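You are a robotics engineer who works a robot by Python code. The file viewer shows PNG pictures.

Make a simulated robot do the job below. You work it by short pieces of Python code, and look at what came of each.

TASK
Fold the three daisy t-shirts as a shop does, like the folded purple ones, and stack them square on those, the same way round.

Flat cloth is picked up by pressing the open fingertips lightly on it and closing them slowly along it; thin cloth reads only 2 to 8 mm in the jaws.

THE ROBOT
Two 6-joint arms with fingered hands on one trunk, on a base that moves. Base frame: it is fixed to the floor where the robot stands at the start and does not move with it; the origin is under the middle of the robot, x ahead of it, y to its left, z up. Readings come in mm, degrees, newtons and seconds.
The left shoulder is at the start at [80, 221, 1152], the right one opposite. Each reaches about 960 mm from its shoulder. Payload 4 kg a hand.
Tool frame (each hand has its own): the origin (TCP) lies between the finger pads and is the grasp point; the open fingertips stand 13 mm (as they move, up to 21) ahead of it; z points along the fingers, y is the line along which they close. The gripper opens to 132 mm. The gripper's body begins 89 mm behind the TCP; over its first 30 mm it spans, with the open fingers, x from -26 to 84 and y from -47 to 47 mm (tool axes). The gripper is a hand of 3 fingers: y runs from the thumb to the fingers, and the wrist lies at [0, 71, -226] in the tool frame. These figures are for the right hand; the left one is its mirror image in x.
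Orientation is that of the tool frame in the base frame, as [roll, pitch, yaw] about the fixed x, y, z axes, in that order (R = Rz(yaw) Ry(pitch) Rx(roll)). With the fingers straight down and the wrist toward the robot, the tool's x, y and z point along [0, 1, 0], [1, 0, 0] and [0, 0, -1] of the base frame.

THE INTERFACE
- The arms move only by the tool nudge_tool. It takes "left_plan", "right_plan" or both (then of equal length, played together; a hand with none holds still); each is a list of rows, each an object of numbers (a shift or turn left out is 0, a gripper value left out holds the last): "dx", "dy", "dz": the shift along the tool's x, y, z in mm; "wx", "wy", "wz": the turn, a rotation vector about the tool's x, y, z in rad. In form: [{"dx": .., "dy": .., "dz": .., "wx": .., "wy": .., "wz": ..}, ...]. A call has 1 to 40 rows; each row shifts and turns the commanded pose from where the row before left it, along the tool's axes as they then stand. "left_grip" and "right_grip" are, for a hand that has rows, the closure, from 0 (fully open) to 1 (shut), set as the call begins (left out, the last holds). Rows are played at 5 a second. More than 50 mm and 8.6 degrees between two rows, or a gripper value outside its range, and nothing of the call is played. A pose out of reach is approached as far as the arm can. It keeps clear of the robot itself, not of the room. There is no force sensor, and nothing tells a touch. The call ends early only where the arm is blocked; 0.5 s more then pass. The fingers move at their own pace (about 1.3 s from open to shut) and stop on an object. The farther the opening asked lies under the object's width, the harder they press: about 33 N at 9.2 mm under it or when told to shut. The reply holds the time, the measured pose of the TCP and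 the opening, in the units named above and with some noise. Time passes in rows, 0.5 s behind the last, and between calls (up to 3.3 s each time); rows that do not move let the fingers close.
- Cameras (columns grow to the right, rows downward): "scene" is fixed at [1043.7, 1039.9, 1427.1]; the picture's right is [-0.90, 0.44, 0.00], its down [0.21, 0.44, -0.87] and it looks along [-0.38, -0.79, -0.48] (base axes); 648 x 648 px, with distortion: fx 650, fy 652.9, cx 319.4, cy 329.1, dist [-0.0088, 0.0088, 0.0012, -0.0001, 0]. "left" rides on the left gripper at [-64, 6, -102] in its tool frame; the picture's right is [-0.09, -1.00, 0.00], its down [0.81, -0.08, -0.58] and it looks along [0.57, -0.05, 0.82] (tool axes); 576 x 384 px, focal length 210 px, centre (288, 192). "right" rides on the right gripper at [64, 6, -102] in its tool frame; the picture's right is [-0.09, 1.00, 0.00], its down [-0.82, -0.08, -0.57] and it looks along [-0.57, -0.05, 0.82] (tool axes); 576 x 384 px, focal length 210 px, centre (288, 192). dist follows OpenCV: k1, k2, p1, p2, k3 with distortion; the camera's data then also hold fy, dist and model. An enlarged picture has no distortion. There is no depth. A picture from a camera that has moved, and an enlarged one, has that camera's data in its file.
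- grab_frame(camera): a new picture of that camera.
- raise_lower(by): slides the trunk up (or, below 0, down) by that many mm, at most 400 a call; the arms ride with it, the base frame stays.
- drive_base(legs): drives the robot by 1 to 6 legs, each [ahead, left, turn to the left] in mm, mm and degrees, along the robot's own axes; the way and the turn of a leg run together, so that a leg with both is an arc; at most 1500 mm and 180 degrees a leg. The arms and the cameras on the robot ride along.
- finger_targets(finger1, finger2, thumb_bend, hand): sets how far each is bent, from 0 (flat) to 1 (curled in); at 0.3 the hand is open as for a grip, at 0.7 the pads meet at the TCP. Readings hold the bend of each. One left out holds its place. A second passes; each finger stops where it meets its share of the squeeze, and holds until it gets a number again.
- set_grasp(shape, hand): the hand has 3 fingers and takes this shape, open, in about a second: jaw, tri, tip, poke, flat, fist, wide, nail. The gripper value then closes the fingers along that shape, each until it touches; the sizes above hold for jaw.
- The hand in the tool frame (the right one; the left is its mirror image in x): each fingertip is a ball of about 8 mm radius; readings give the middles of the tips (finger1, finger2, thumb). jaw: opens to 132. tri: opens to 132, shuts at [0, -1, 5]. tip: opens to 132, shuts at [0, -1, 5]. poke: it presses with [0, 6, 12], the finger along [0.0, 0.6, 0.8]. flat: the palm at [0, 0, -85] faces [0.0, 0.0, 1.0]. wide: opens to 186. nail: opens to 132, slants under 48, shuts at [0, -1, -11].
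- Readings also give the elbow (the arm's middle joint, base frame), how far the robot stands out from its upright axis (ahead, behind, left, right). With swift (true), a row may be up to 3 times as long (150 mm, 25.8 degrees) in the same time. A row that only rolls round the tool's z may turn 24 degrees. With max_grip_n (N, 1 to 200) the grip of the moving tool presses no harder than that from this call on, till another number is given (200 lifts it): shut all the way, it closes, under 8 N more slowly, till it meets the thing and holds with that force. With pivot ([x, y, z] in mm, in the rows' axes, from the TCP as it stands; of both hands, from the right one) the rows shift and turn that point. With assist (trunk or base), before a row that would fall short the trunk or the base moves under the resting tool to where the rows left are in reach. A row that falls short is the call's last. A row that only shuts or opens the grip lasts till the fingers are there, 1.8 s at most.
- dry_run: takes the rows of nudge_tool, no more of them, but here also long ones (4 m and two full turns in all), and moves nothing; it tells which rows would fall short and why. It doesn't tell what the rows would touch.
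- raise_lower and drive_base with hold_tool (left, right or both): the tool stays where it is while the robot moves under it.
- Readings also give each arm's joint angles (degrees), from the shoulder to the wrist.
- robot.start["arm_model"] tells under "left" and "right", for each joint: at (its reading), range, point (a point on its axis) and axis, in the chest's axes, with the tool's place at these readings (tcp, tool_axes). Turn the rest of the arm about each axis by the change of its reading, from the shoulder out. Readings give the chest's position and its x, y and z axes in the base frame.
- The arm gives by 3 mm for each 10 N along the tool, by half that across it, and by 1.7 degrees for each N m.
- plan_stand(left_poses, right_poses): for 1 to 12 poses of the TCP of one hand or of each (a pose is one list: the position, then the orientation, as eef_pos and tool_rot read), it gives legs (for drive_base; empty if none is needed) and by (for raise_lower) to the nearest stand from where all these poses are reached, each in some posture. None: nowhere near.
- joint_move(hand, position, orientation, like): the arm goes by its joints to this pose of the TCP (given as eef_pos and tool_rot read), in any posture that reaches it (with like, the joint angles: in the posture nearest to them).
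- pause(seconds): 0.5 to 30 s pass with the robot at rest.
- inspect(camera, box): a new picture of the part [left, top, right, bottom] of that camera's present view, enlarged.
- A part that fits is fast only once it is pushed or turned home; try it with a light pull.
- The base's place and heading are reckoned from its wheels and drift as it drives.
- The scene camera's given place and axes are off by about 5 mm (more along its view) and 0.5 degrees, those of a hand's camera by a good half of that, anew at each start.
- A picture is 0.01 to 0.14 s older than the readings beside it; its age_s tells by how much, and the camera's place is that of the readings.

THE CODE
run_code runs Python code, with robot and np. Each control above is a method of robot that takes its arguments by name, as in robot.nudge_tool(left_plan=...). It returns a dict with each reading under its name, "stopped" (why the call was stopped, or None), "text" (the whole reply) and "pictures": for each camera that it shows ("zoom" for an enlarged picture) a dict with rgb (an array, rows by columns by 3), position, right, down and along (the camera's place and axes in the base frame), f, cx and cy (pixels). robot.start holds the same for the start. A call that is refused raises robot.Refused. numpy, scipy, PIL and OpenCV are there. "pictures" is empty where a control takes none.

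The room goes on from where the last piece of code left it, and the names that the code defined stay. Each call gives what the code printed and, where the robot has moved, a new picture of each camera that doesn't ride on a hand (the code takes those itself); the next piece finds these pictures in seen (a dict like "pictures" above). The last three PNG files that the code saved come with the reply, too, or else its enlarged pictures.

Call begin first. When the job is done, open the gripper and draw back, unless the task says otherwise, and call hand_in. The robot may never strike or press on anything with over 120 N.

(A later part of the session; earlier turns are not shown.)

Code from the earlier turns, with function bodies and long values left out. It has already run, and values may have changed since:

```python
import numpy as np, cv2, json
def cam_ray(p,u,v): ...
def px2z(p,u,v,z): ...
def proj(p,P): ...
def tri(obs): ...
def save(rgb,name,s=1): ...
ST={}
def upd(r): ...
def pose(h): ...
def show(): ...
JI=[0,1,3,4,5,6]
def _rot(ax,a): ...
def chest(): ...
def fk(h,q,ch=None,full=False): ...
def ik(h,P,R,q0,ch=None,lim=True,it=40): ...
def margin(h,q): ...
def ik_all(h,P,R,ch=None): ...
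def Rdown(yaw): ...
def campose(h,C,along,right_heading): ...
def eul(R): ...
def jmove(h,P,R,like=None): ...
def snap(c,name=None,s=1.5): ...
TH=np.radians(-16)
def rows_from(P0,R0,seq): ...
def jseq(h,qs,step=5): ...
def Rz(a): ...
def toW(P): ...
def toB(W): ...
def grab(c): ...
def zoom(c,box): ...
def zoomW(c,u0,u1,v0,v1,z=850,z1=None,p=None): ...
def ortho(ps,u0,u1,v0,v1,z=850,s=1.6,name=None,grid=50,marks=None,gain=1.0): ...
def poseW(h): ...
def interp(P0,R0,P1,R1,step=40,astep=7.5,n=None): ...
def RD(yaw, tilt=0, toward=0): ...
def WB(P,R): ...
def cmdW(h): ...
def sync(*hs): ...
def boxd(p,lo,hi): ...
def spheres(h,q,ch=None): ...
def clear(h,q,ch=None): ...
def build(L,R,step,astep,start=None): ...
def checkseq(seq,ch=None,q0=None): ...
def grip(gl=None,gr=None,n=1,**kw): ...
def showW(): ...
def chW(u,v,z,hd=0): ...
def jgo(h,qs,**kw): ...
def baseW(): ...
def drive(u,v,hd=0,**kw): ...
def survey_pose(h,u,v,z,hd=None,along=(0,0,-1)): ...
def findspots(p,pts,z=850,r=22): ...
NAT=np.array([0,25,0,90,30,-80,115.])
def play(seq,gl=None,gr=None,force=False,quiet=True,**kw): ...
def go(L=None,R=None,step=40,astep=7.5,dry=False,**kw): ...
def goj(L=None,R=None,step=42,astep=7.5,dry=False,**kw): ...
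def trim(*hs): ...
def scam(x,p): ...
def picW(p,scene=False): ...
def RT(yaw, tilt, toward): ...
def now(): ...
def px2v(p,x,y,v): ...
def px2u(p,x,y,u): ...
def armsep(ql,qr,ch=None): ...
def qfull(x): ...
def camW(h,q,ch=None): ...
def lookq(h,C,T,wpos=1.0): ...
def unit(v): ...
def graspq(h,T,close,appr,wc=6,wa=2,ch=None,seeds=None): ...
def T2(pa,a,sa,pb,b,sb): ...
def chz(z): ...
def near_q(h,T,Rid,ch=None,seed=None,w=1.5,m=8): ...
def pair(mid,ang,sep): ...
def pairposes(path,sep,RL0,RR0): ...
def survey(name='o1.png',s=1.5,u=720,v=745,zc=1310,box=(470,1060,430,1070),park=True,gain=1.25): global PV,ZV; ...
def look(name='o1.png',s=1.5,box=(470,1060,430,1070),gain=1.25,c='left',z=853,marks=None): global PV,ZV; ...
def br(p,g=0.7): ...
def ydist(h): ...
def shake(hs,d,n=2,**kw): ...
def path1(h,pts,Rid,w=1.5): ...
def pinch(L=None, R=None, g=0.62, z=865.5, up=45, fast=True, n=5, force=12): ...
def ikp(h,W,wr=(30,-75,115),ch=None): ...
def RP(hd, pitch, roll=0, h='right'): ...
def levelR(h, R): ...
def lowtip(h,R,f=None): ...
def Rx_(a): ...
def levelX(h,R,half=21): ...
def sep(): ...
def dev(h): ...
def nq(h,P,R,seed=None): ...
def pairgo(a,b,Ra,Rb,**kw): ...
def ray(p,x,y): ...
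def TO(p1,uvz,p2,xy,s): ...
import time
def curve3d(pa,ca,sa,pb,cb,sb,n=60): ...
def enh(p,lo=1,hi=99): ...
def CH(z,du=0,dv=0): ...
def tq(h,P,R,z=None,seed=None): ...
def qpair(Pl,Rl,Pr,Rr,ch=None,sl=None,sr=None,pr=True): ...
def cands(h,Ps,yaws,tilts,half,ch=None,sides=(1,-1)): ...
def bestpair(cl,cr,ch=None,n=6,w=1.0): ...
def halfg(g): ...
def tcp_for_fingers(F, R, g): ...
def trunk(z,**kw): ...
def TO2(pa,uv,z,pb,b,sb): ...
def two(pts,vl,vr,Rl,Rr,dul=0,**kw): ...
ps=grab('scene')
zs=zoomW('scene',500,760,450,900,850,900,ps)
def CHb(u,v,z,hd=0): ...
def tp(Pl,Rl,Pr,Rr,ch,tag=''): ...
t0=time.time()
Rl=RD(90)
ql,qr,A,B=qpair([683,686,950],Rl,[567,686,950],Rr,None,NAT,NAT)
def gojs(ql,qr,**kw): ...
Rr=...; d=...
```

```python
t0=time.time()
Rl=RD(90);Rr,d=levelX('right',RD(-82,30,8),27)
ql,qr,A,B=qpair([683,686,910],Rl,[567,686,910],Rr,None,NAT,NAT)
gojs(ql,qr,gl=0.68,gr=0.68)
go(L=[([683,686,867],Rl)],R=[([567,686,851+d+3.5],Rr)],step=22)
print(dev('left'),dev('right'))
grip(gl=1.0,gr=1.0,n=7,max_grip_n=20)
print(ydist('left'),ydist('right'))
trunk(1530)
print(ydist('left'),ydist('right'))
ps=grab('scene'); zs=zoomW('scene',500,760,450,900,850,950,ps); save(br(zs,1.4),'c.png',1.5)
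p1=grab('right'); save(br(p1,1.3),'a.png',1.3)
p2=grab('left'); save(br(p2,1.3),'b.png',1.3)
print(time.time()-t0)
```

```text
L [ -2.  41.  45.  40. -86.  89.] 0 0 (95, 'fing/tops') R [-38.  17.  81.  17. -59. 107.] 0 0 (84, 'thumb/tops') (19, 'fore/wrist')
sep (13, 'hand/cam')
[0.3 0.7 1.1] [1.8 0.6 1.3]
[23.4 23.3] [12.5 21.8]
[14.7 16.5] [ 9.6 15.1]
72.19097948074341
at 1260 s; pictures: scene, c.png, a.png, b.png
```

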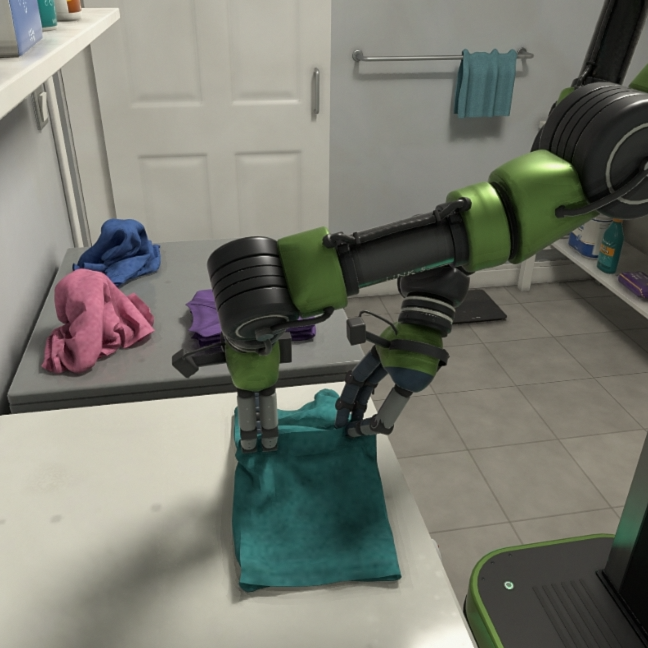

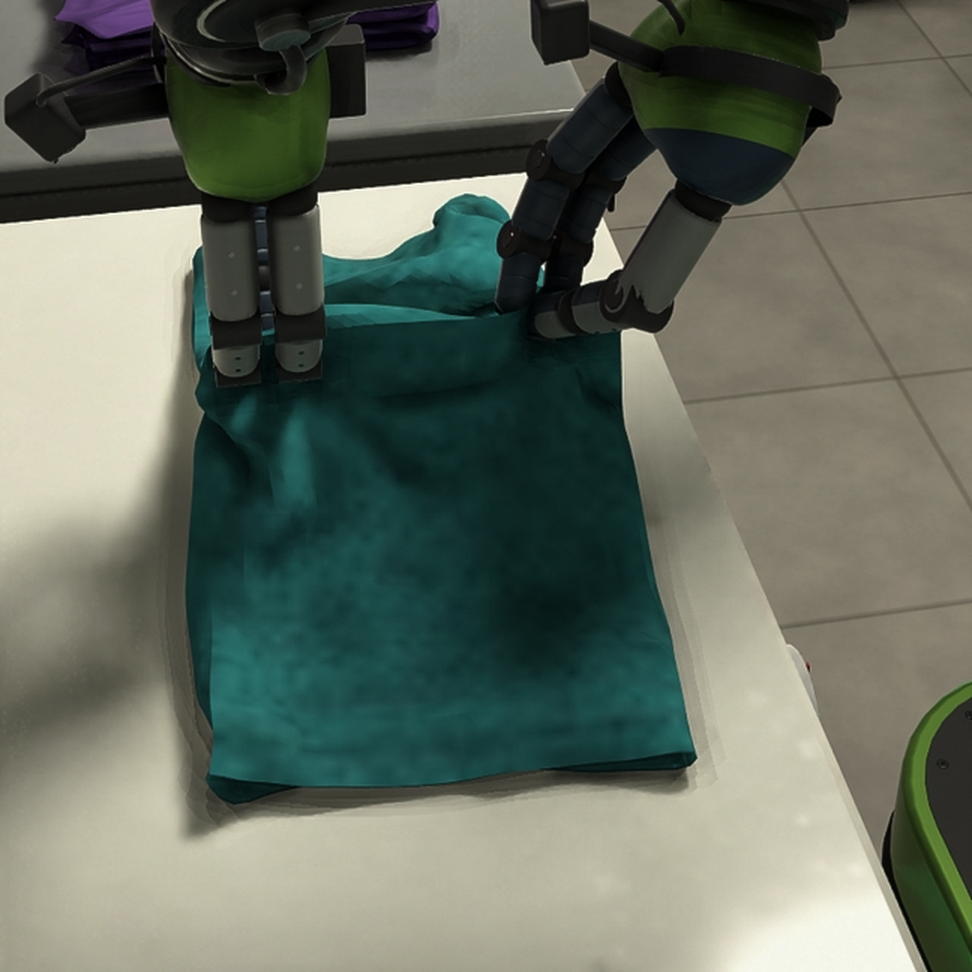

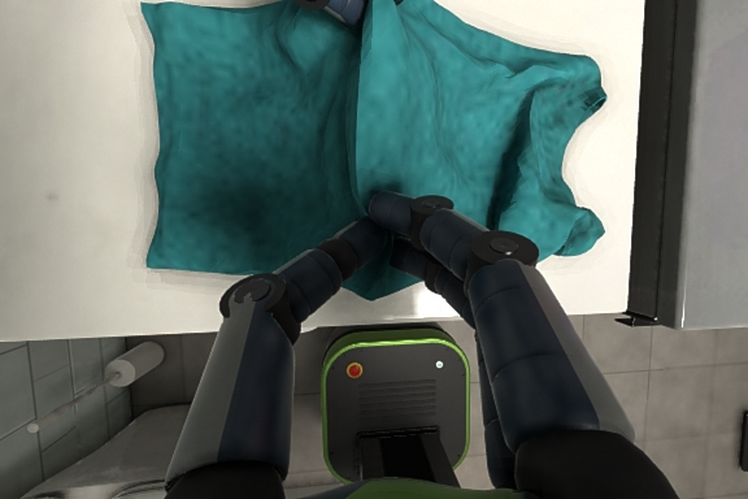

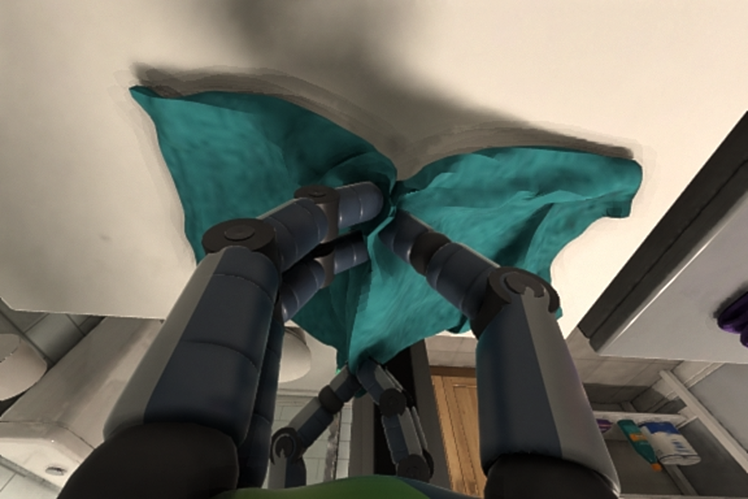

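```python
def pairpath(keys,hw=58,n=2,ch=None,pr=True):
    # keys: (cu,cv,z,theta,Rl,Rr) ; left at c+hw*(cos,sin)
    sl=[];sr=[];ql=ST['left_joint angles'];qr=ST['right_joint angles'];worst=999
    for k in keys:
        c=np.array(k[:3],float);d=hw*np.array([np.cos(np.radians(k[3])),np.sin(np.radians(k[3])),0])
        ql,A,e1,a1=near_q('left',c+d,k[4],ch,ql);qr,B,e2,a2=near_q('right',c-d,k[5],ch,qr)
        s=armsep(ql,qr,ch);worst=min(worst,s[0])
        if pr: print(k[:4],'L',np.round(ql[JI]).astype(int),'e%.0f a%.0f'%(e1,a1),clear('left',ql,ch),'R',np.round(qr[JI]).astype(int),'e%.0f a%.0f'%(e2,a2),clear('right',qr,ch),s)
        sl.append((c+d,A));sr.append((c-d,B))
    return sl,sr,worst
keys=[(625,686,985,0,RD(93,7,-75),RD(-76,34,20)),(625,686,1040,0,RD(97,13,-75),RD(-70,38,30)),(625,686,1110,0,RD(100,18,-70),RD(-65,42,38)),
(625,680,1150,25,RD(122,16,-50),RD(-55,42,42)),(625,670,1165,50,RD(143,15,-30),RD(-42,44,46)),(625,660,1165,72,RD(158,15,-15),RD(-32,45,46)),(625,650,1165,93,RD(170,15,0),RD(-25,46,45))]
sl,sr,w=pairpath(keys)
```

```text
(625, 686, 985, 0) L [  0  39  48  47 -85  88] e0 a0 (129, 'wrist/shelf') R [-31  13  83  39 -58  85] e0 a0 (157, 'fing/tops') (30, 'hand/cam')
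(625, 686, 1040, 0) L [  2  35  61  52 -89  97] e0 a0 (115, 'wrist/shelf') R [-28  12  91  45 -66  80] e0 a1 (208, 'fing/tops') (37, 'hand/cam')
(625, 686, 1110, 0) L [  4  34  73  57 -92 105] e0 a0 (112, 'wrist/shelf') R [-26  14  99  50 -75  79] e0 a1 (256, 'cam/shelf') (42, 'hand/cam')
(625, 680, 1150, 25) L [  4  29  90  46 -84 127] e0 a0 (108, 'cam/shelf') R [-21  17 102  53 -89  75] e0 a1 (242, 'cam/shelf') (50, 'hand/cam')
(625, 670, 1165, 50) L [  1  24 101  30 -78 147] e0 a0 (136, 'cam/shelf') R [ -16   20  100   55 -100   63] e0 a1 (228, 'wrist/shelf') (55, 'hand/cam')
(625, 660, 1165, 72) L [ -2  19 108  16 -74 162] e0 a1 (164, 'thumb/shelf') R [ -13   23   97   53 -106   52] e0 a1 (206, 'wrist/shelf') (51, 'hand/cam')
(625, 650, 1165, 93) L [ -5  15 114  10 -73 164] e0 a12 (185, 'thumb/shelf') R [ -12   24   95   50 -107   44] e0 a2 (194, 'wrist/shelf') (43, 'hand/cam')
at 1260 s; pictures: none, as the robot has not moved
```

```python
t0=time.time()
go(L=sl,R=sr,step=30,astep=6)
print(ydist('left'),ydist('right'),dev('left'),dev('right'))
ps=grab('scene'); zs=zoomW('scene',540,720,560,760,900,1190,ps); save(br(zs,1.4),'c.png',1.5)
p1=grab('right'); save(br(p1,1.3),'a.png',1.3)
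p2=grab('left'); save(br(p2,1.3),'b.png',1.3)
print(time.time()-t0)
```

```text
[14.9 16.3] [ 9.4 13.9] [-1.  -0.6 -1.2] [ 1.3 -1.5  0.5]
70.18013763427734
at 1267 s; pictures: scene, c.png, a.png, b.png
```

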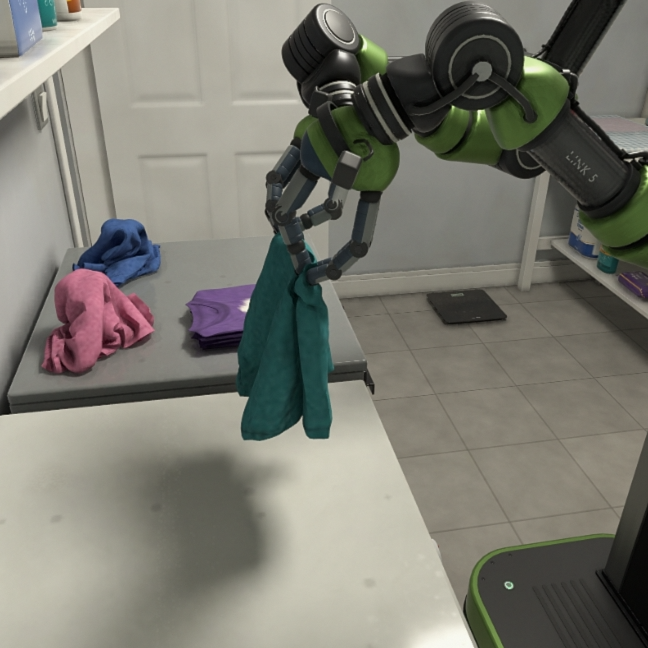

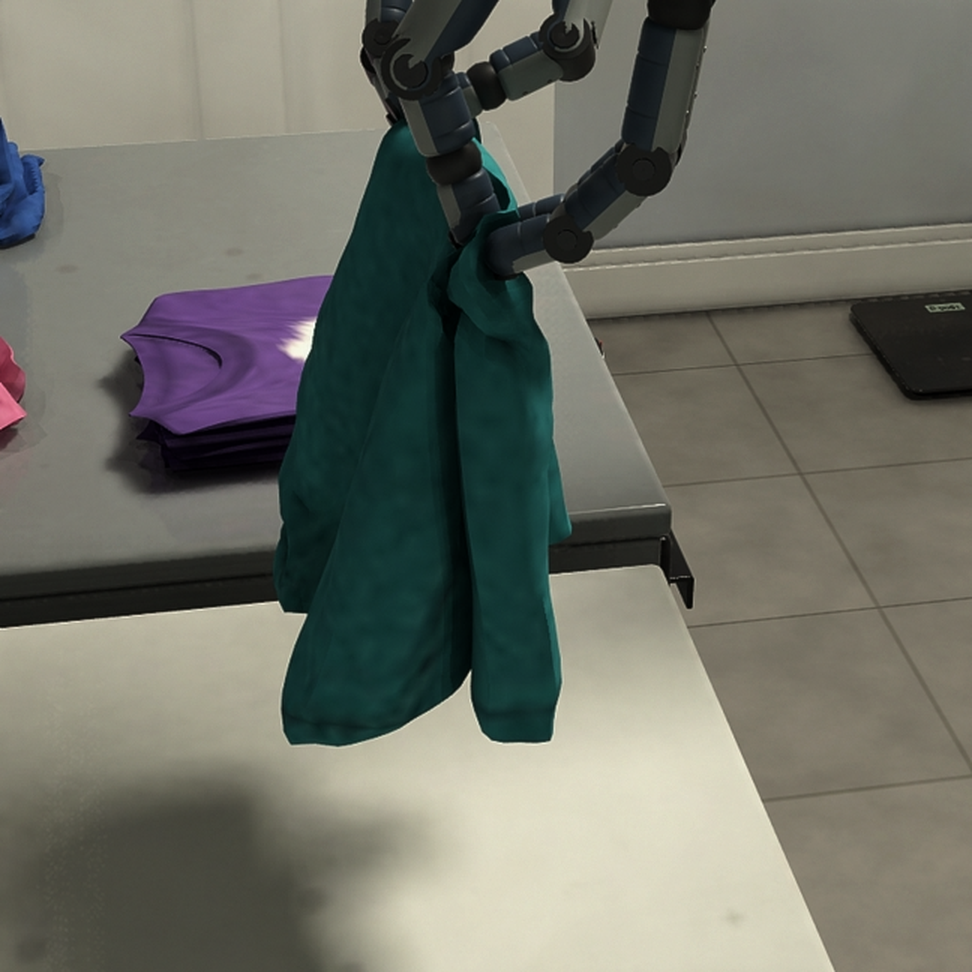

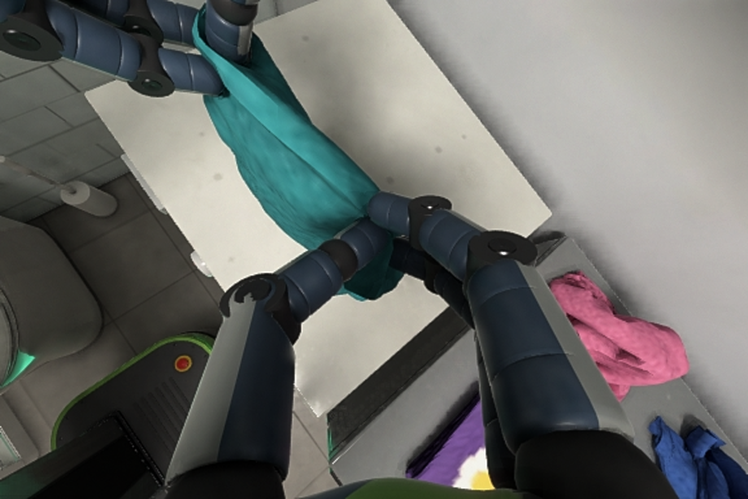

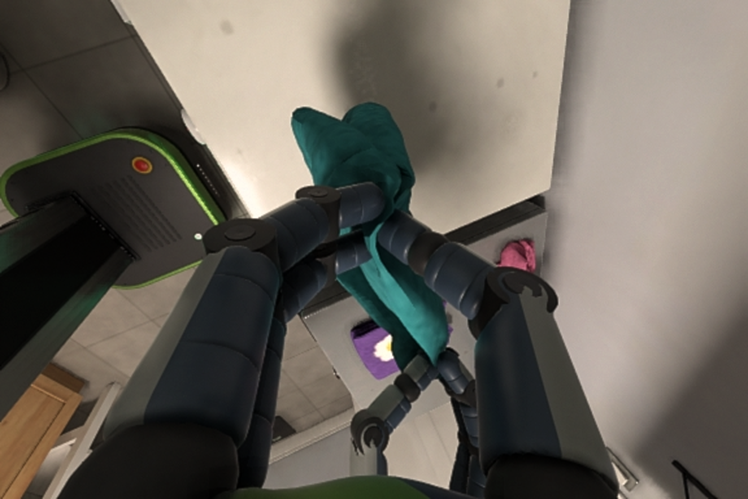

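```python
t0=time.time()
drive(30,141)
showW()
print(ydist('left'),ydist('right'))
ps=grab('scene'); zs=zoomW('scene',520,820,130,340,850,1190,ps); save(br(zs,1.3),'c.png',1.5)
p1=grab('right'); p2=grab('left')
o1=ortho([p1],500,860,80,400,889,2,'a.png',grid=50,gain=1.3)
o2=ortho([p2],500,860,80,400,889,2,'b.png',grid=50,gain=1.3)
print(time.time()-t0)
```

```text
base [ 31.1 134.   -0.3]
left [ 662.   287.1 1164.1] cmd [ 662.   287.1 1164.1] yaw 158 z [ 30.  -2. -95.] gap 1.7 q [ -6.  15. 115.  10. -73. 164.]
right [ 671.   169.2 1166.1] cmd [ 671.   169.2 1166.1] yaw -33 z [ 54.  50. -68.] gap 0.1 q [ -12.   24.   95.   50. -107.   44.]
t 1269.8 base [ 31.1 134. ] -0.3 chest z 1529.2
[14.9 16.3] [ 9.4 13.9]
36.87440896034241
at 1271 s; pictures: scene, c.png, a.png, b.png
```

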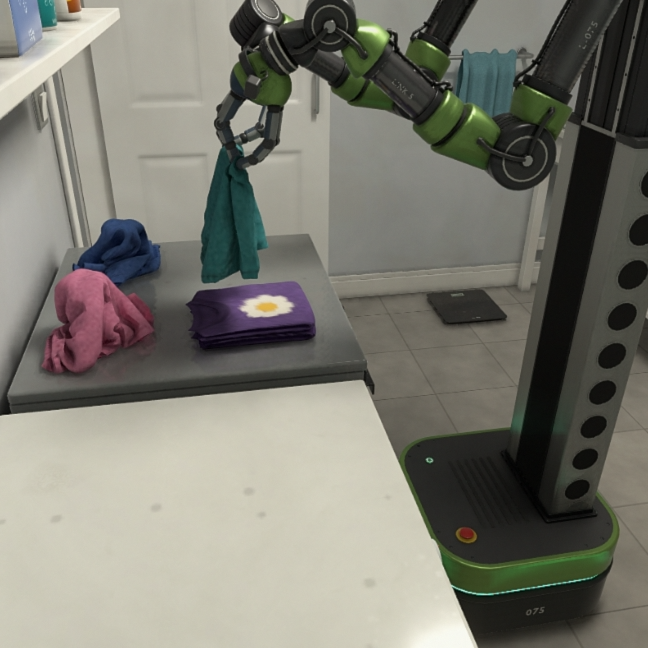

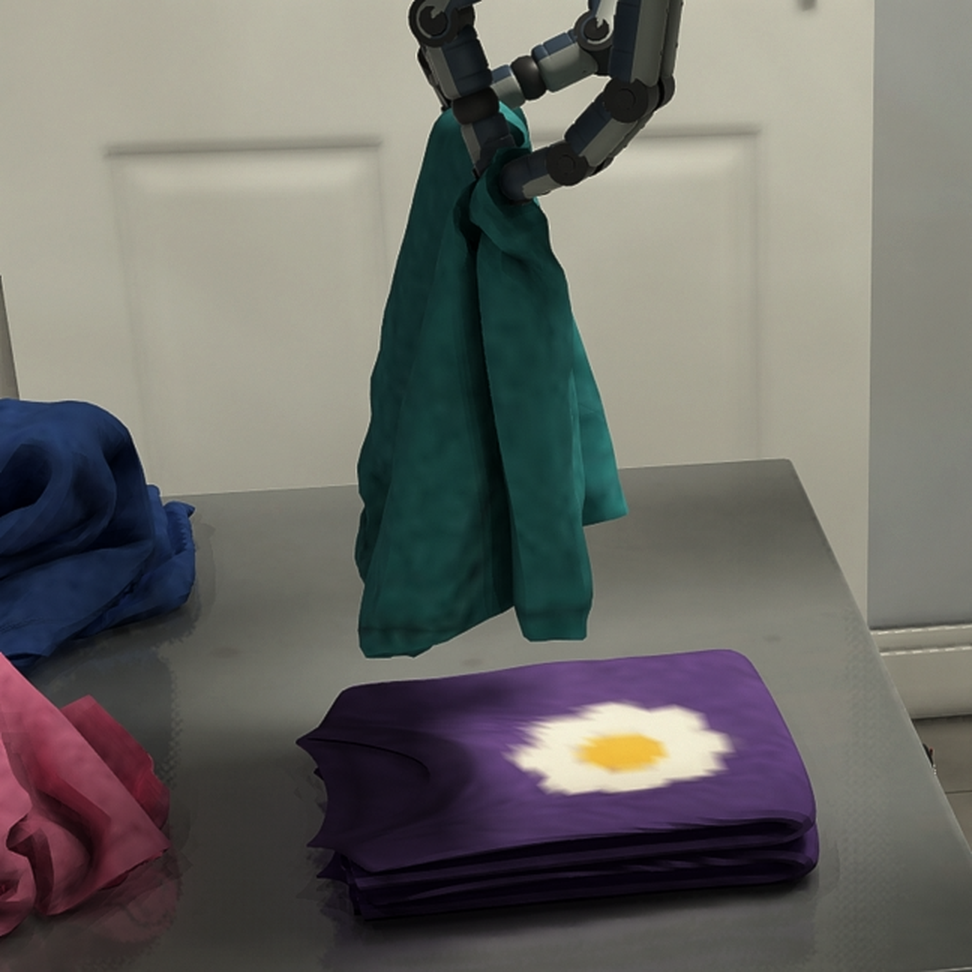

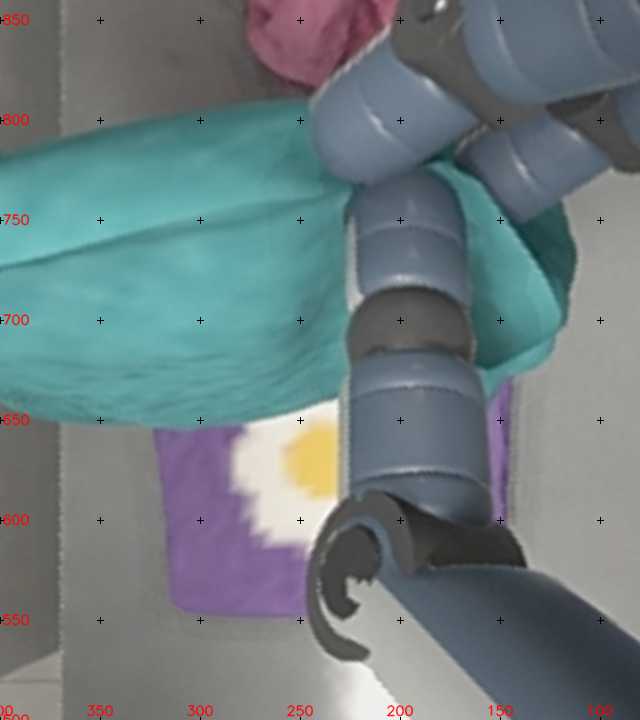

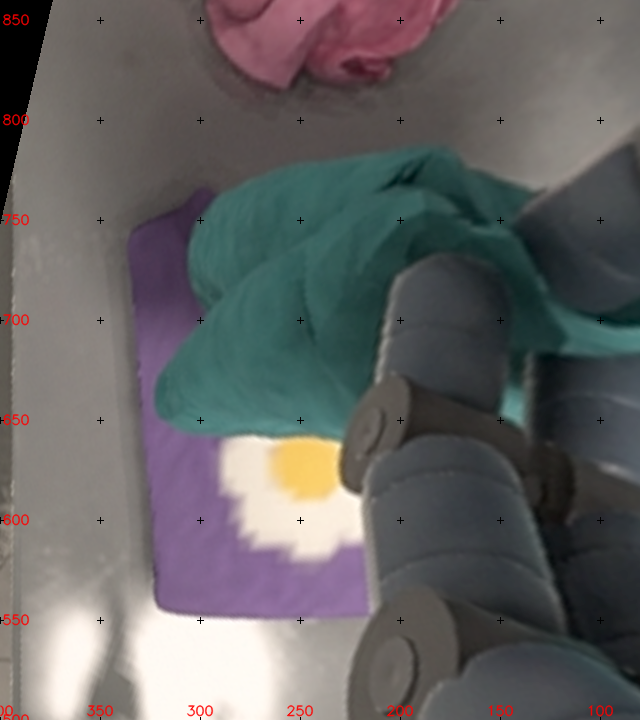

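```python
def laykeys(u0,v0,ztop,th=93.5,L=192):
    ks=[]
    for du,dz,tl,tr in((208,L+28,18,46),(190,L-3,20,46),(148,L-40,25,48),(92,L-88,30,50),(38,L-136,35,52),(12,40,38,54),(0,25,40,55)):
        ks.append((u0+du,v0+du*np.tan(np.radians(th-90)),ztop+dz,th,RD(172,tl,0),RD(-20,tr,38)))
    return ks
ks=laykeys(572,232,891)
sl,sr,w=pairpath(ks,ch=CH(1480))
```

```text
(780, np.float64(244.72182499130074), 1111, 93.5) L [ -3  28  91  11 -61 164] e0 a9 (77, 'hand/shelf') R [ -13   43   65   39 -100   30] e0 a1 (50, 'wrist/shelf') (31, 'hand/cam')
(762, np.float64(243.620897828592), 1080, 93.5) L [ -3  23  93  12 -56 164] e0 a9 (116, 'hand/shelf') R [-14  38  67  39 -98  29] e0 a1 (77, 'wrist/shelf') (32, 'hand/cam')
(720, np.float64(241.05206778227168), 1043, 93.5) L [ -3  12 100  12 -47 164] e0 a7 (181, 'hand/shelf') R [-14  29  76  40 -96  28] e0 a1 (138, 'wrist/shelf') (37, 'hand/cam')
(664, np.float64(237.62696105384455), 995, 93.5) L [ -4   0 104  12 -34 164] e0 a6 (149, 'fing/tops') R [-15  18  84  40 -92  26] e0 a1 (144, 'thumb/tops') (41, 'hand/cam')
(610, np.float64(234.3241795657184), 947, 93.5) L [ -6 -10 104  12 -19 164] e0 a5 (95, 'fing/tops') R [-16   8  88  40 -85  22] e0 a1 (94, 'thumb/tops') (44, 'hand/cam')
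(584, np.float64(232.7339514418058), 931, 93.5) L [ -7 -14 105  12 -15 164] e0 a6 (78, 'fing/tops') R [-17   4  91  41 -82  20] e0 a1 (76, 'thumb/tops') (46, 'hand/cam')
(572, np.float64(232.0), 916, 93.5) L [ -7 -15 104  14 -15 162] e0 a8 (65, 'fing/tops') R [-17   2  90  42 -79  18] e0 a1 (60, 'thumb/tops') (47, 'hand/cam')
at 1271 s; pictures: none, as the robot has not moved
```

```python
t0=time.time()
trunk(1480)
sl,sr,w=pairpath([(720,241,1113,93.5,RD(170,15,0),RD(-22,46,40))]+ks,pr=False)
go(L=sl,R=sr,step=26,astep=6)
print(ydist('left'),ydist('right'),dev('left'),dev('right'))
ps=grab('scene'); zs=zoomW('scene',500,820,130,340,850,980,ps); save(br(zs,1.3),'c.png',1.5)
p1=grab('right'); save(br(p1,1.3),'a.png',1.3)
p2=grab('left'); save(br(p2,1.3),'b.png',1.3)
print(time.time()-t0)
```

```text
[13.6 16.3] [ 9.4 15.8] [1.4 0.2 0.7] [ 0.1  0.4 -0.9]
137.54890632629395
at 1278 s; pictures: scene, c.png, a.png, b.png
```

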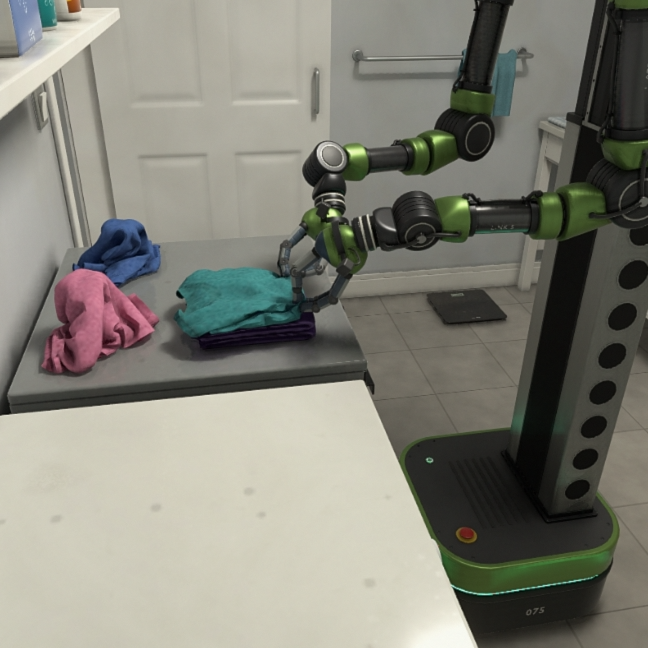

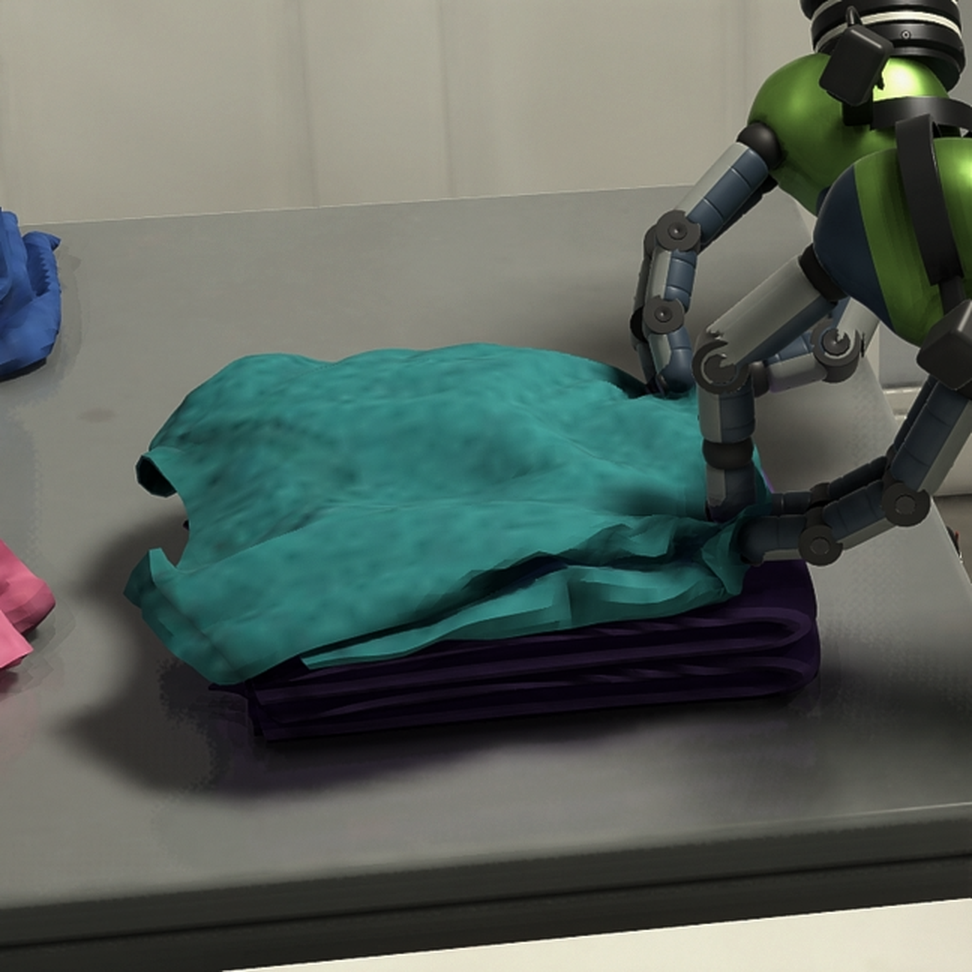

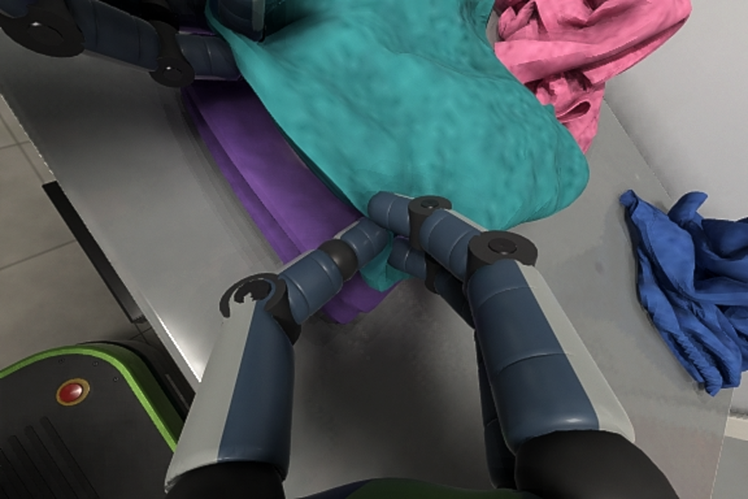

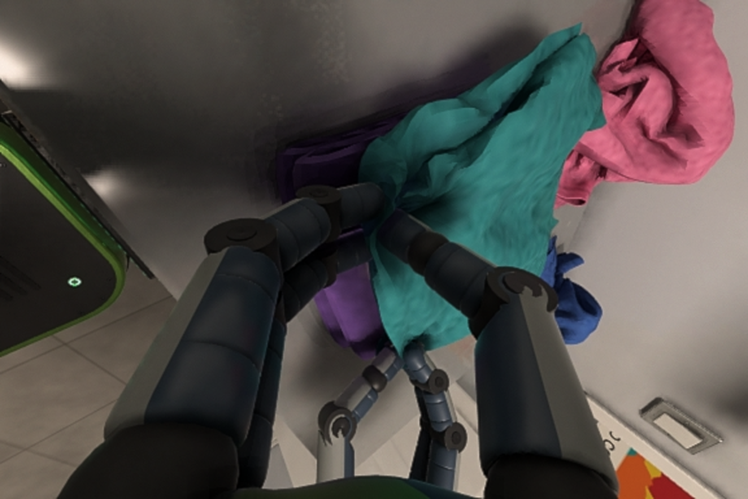

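```python
t0=time.time()
zs0=zs
k=ks[-1]
sl,sr,w=pairpath([(563,231.5,922,93.5,k[4],k[5]),(553,231,915,93.5,k[4],k[5])],pr=False)
go(L=sl,R=sr,step=8,astep=6)
ps=grab('scene'); zs=zoomW('scene',500,820,130,340,850,980,ps); save(br(zs,1.3),'c.png',1.5)
p1=grab('right'); save(br(p1,1.3),'a.png',1.3)
p2=grab('left'); save(br(p2,1.3),'b.png',1.3)
print(time.time()-t0)
```

```text
39.798933267593384
at 1280 s; pictures: scene, c.png, a.png, b.png
```

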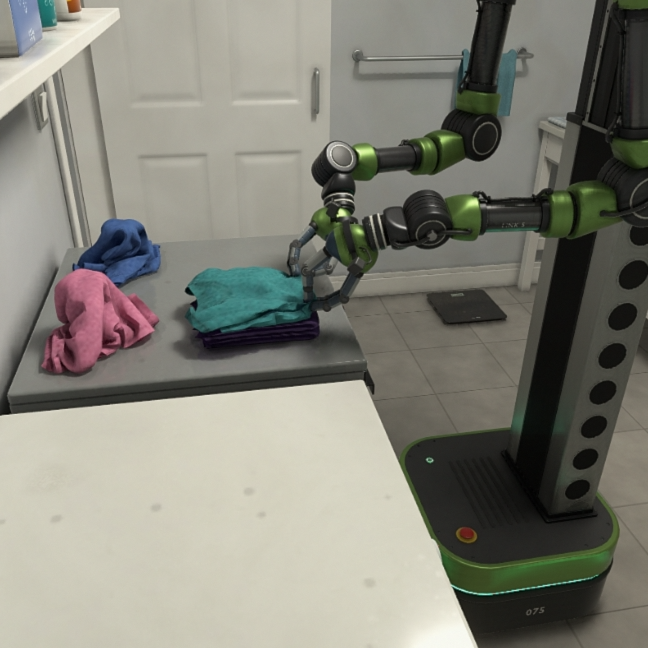

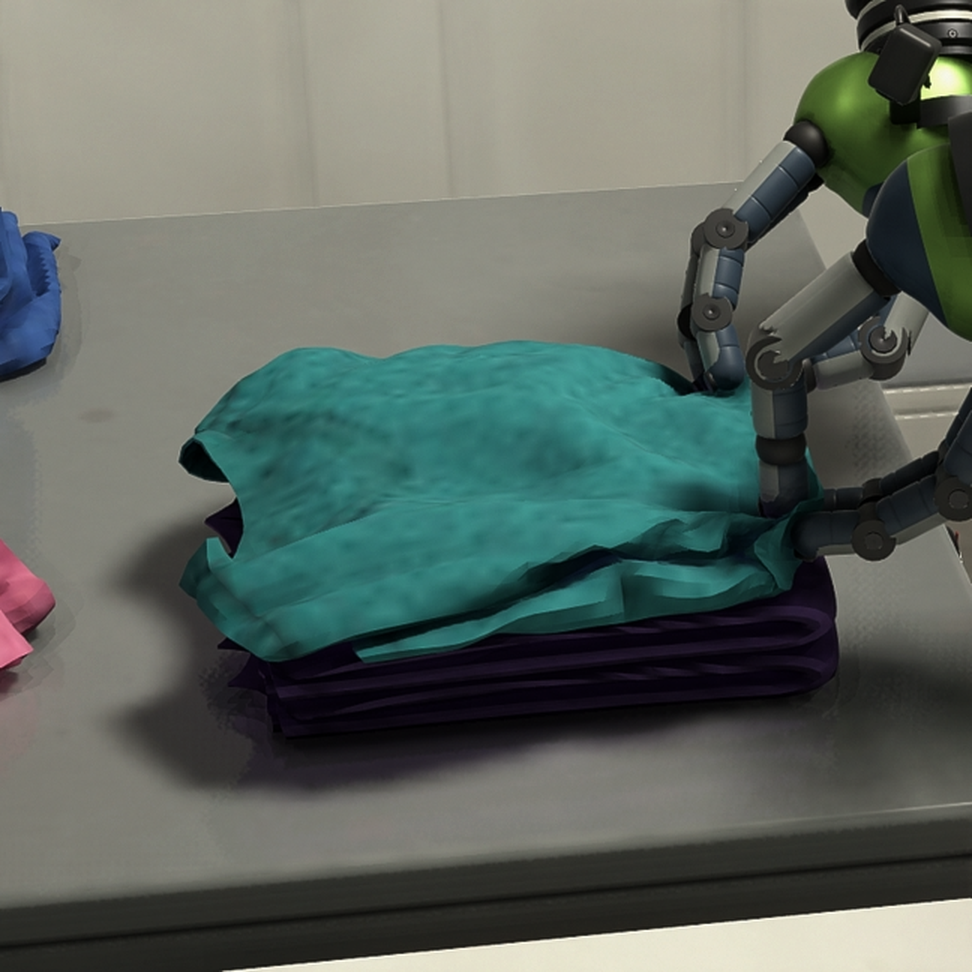

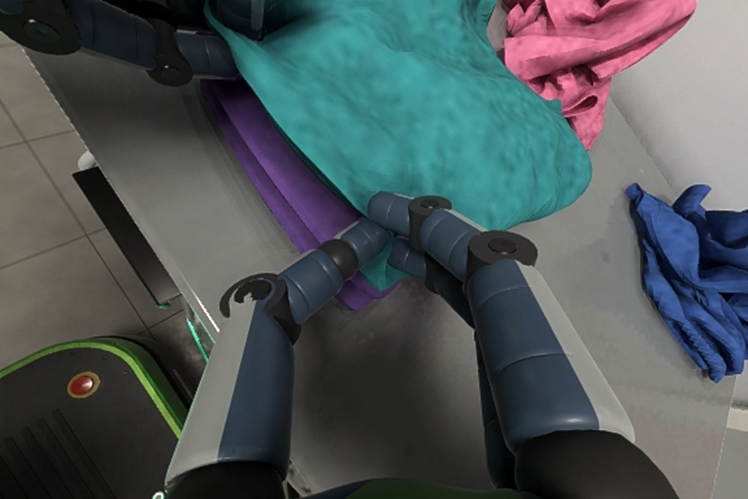

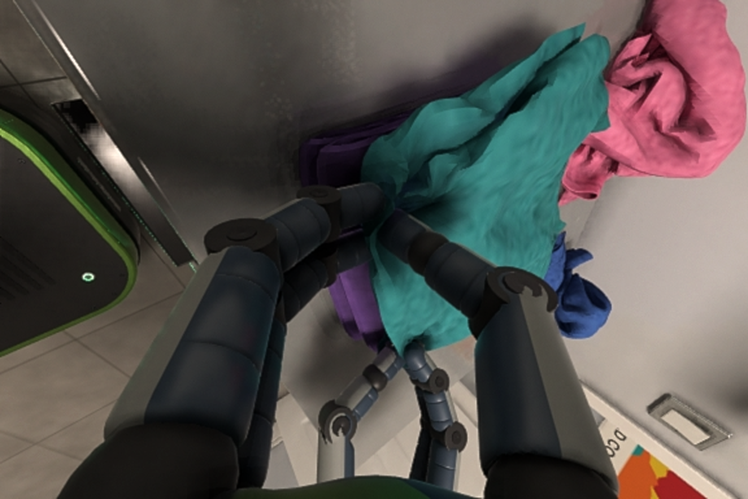

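```python
t0=time.time()
Pl,Rl=cmdW('left');Pr,Rr=cmdW('right')
go(L=[(Pl+[-1,0,1],Rl),(Pl+[-2,0,2],Rl),(Pl+[-4,0,3],Rl),(Pl+[-18,2,10],Rl),(Pl+[-45,10,30],Rl)],R=[(Pr+[-1,0,1],Rr),(Pr+[-2,0,2],Rr),(Pr+[-4,0,3],Rr),(Pr+[-16,-8,12],Rr),(Pr+[-40,-30,35],Rr)],gl=0.76,gr=0.76,step=40)
ql=near_q('left',[640,290,1130],RD(100,35,0),None,NAT)[0];qr=near_q('right',[560,-60,1050],RD(-80,25,10),None,NAT)[0]
gojs(ql,qr,gl=0.0)
look('o1.png',2.6,(500,830,90,400),z=905)
ps=grab('scene'); zs=zoomW('scene',500,820,130,340,850,980,ps); save(br(zs,1.3),'c.png',1.5)
print(time.time()-t0)
```

```text
sep (88, 'hand/cam')
36.34393811225891
at 1286 s; pictures: scene, o1.png, c.png
```

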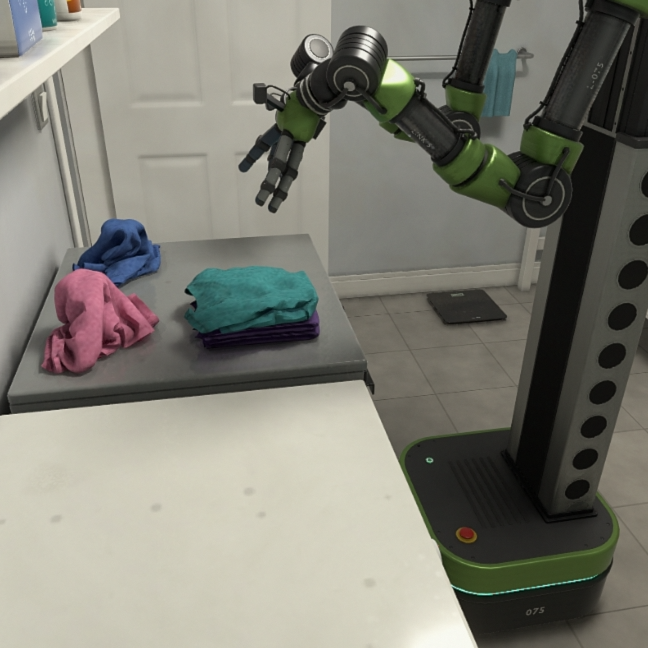

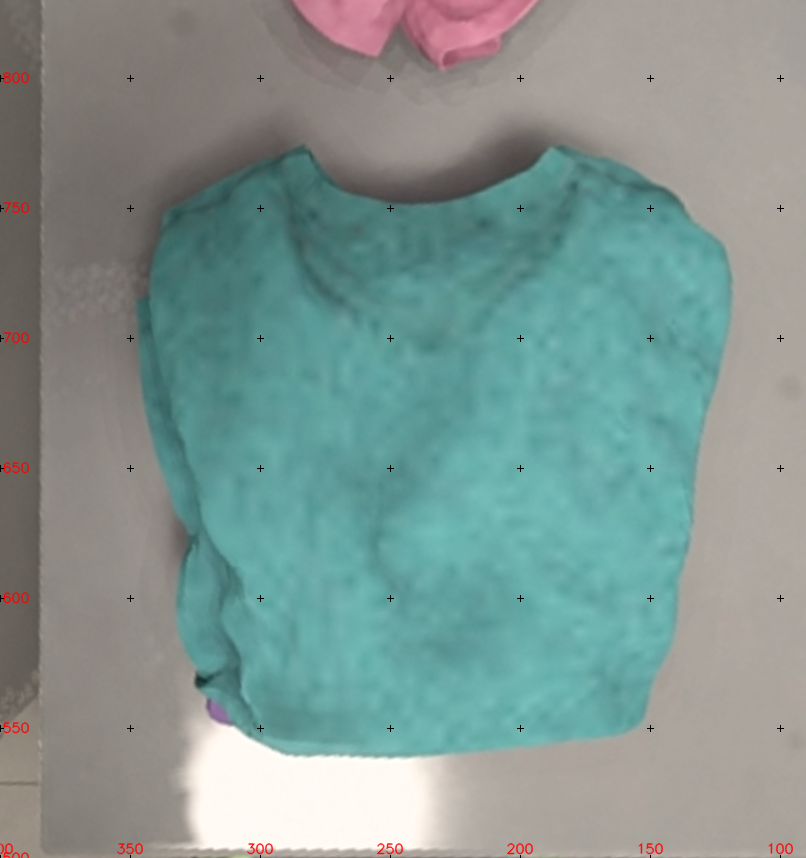

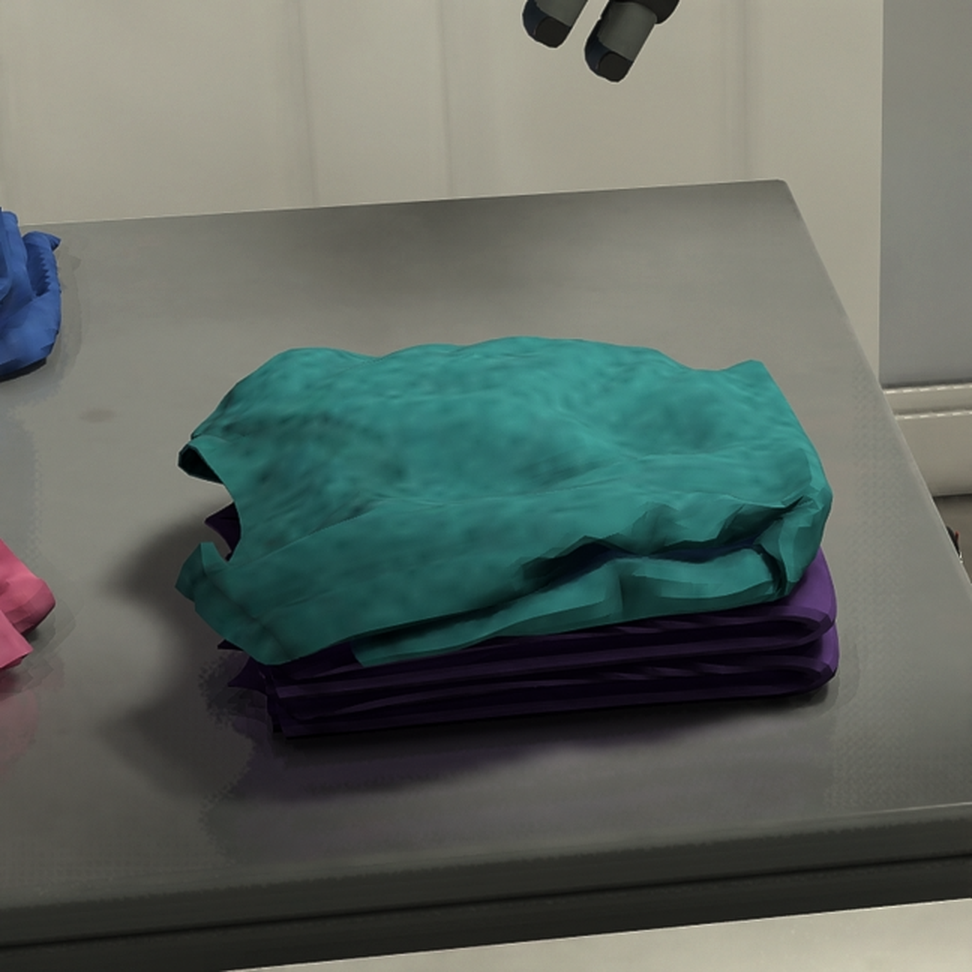

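```python
t0=time.time()
ql=near_q('left',[800,290,1080],RD(100,45,0),None,NAT)[0];print(clear('left',ql))
goj(L=ql,step=48,astep=8.3)
pa=grab('left');za=zoomW('left',790,1050,140,400,850,960,pa);save(br(za,1.2),'a.png',1.8)
ps=grab('scene'); zs=zoomW('scene',800,1040,170,380,850,970,ps); save(br(zs,1.2),'c.png',1.5)
print(time.time()-t0)
```

```text
(107, 'cam/shelf')
9.190755128860474
at 1287 s; pictures: scene, a.png, c.png
```

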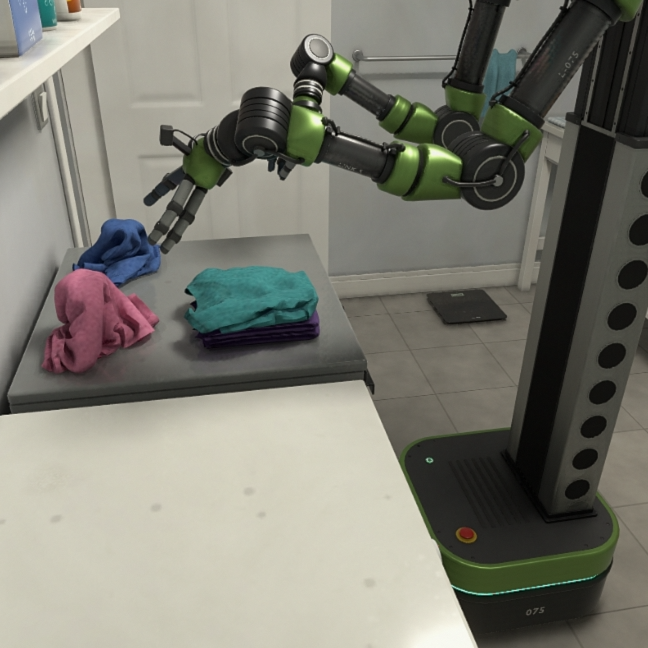

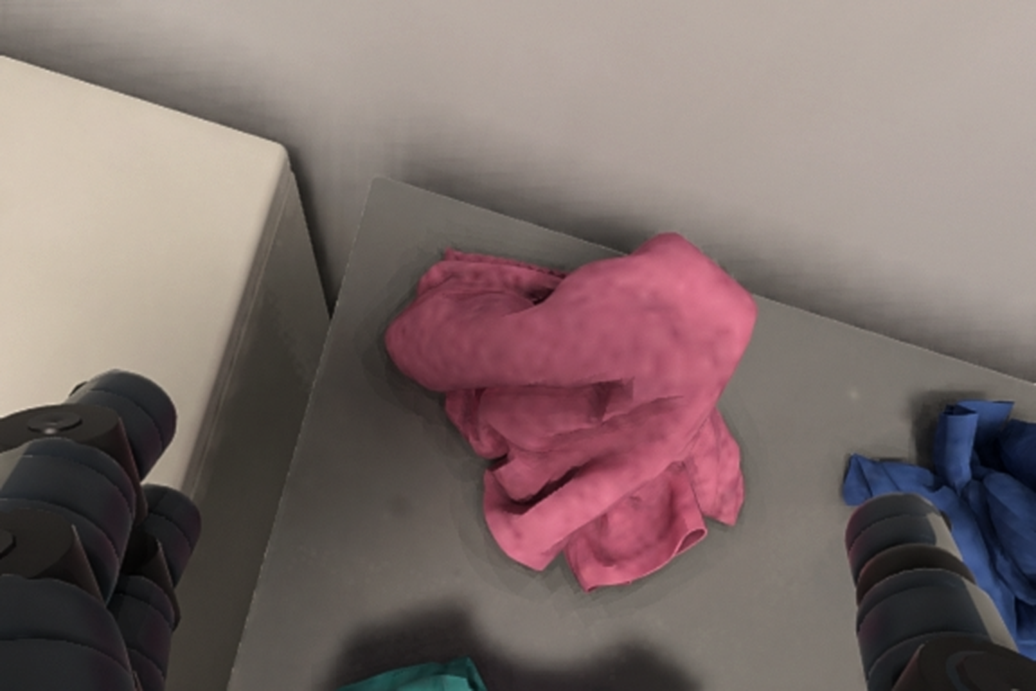

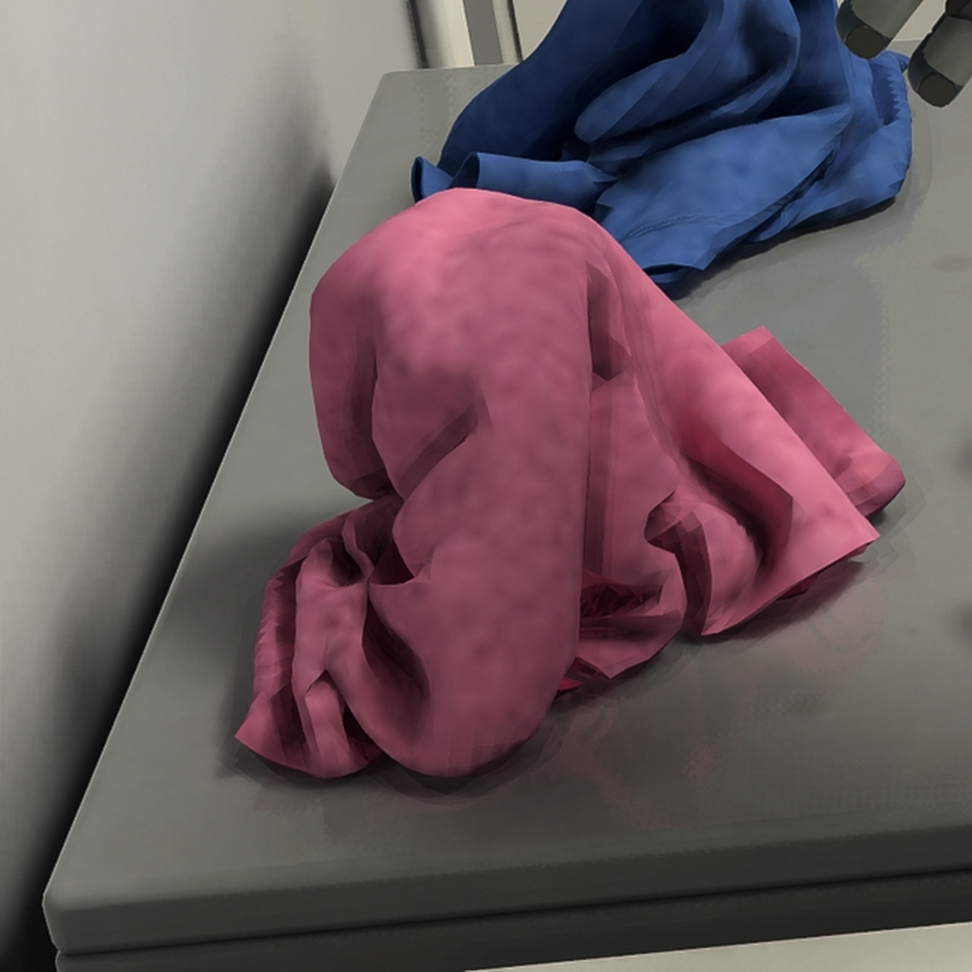

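```python
A=T2(za,(704,533),1.8,zs,(765,328),1.5)
B=T2(za,(587,589),1.8,zs,(903,478),1.5)
C=T2(za,(544,569),1.8,zs,(878,538),1.5)
D=T2(za,(670,236),1.8,zs,(440,195),1.5)
ortho([za],780,1000,130,380,868,3.6,'a.png',grid=20,gain=1.2)
```

```text
[862.6 171.7 898.6] [1.1, 1.1]
[822.8 220.5 865.3] [3.0, 3.0]
[830.2 245.4 857.8] [2.6, 2.6]
[942.5 247.6 989.3] [6.8, 6.8]
at 1287 s; pictures: a.png
```

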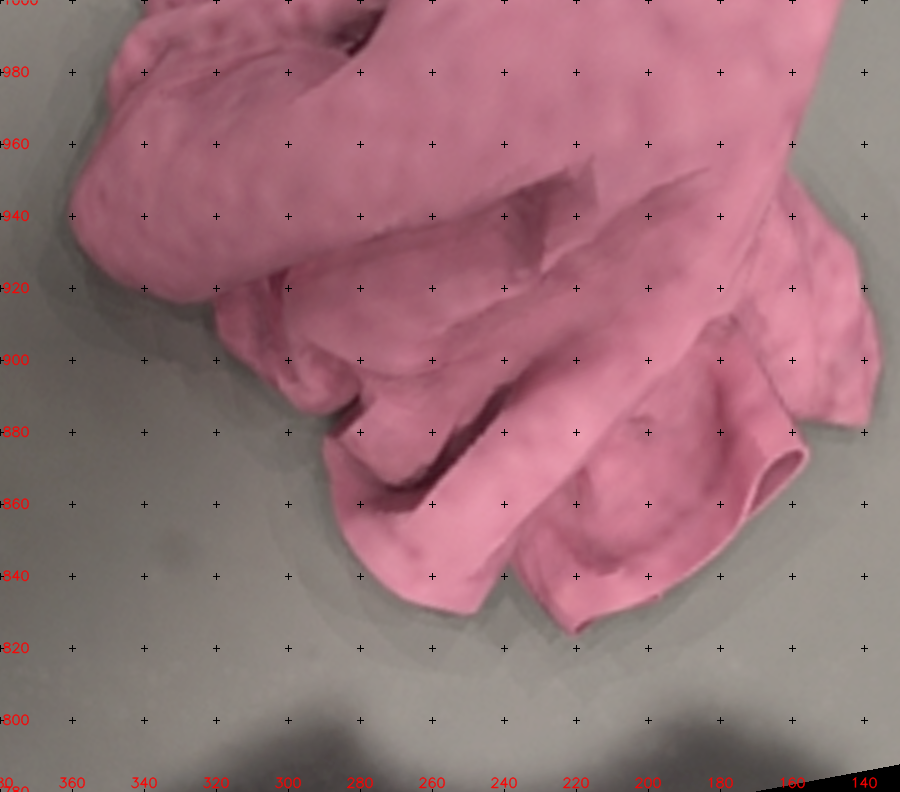

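```python
t0=time.time()
ql=near_q('left',[600,480,1130],RD(110,30,10),None,NAT)[0]
goj(L=ql,step=48,astep=8.3,gl=0.3)
drive(95,250)
trunk(1410)
Rr=RD(-138,12,42)
print(tq('right',[855,185,882],Rr))
q=near_q('right',[845,178,975],Rr,None,NAT)[0]
goj(R=q,gr=0.68,step=48,astep=8.3)
p1=grab('right');im=br(p1,1.2).copy()
for P in(A,B,[855,185,882]):
    x,y=proj(p1,P)[0];cv2.circle(im,(int(x),int(y)),3,(0,255,0),1)
save(im,'a.png',1.6)
print(time.time()-t0)
```

```text
base [ 93.8 252.6  -0.2]
[ -7  38  50  37 -48 130] e0 a0 (56, 'fing/tops')
18.02540922164917
at 1297 s; pictures: scene, a.png
```

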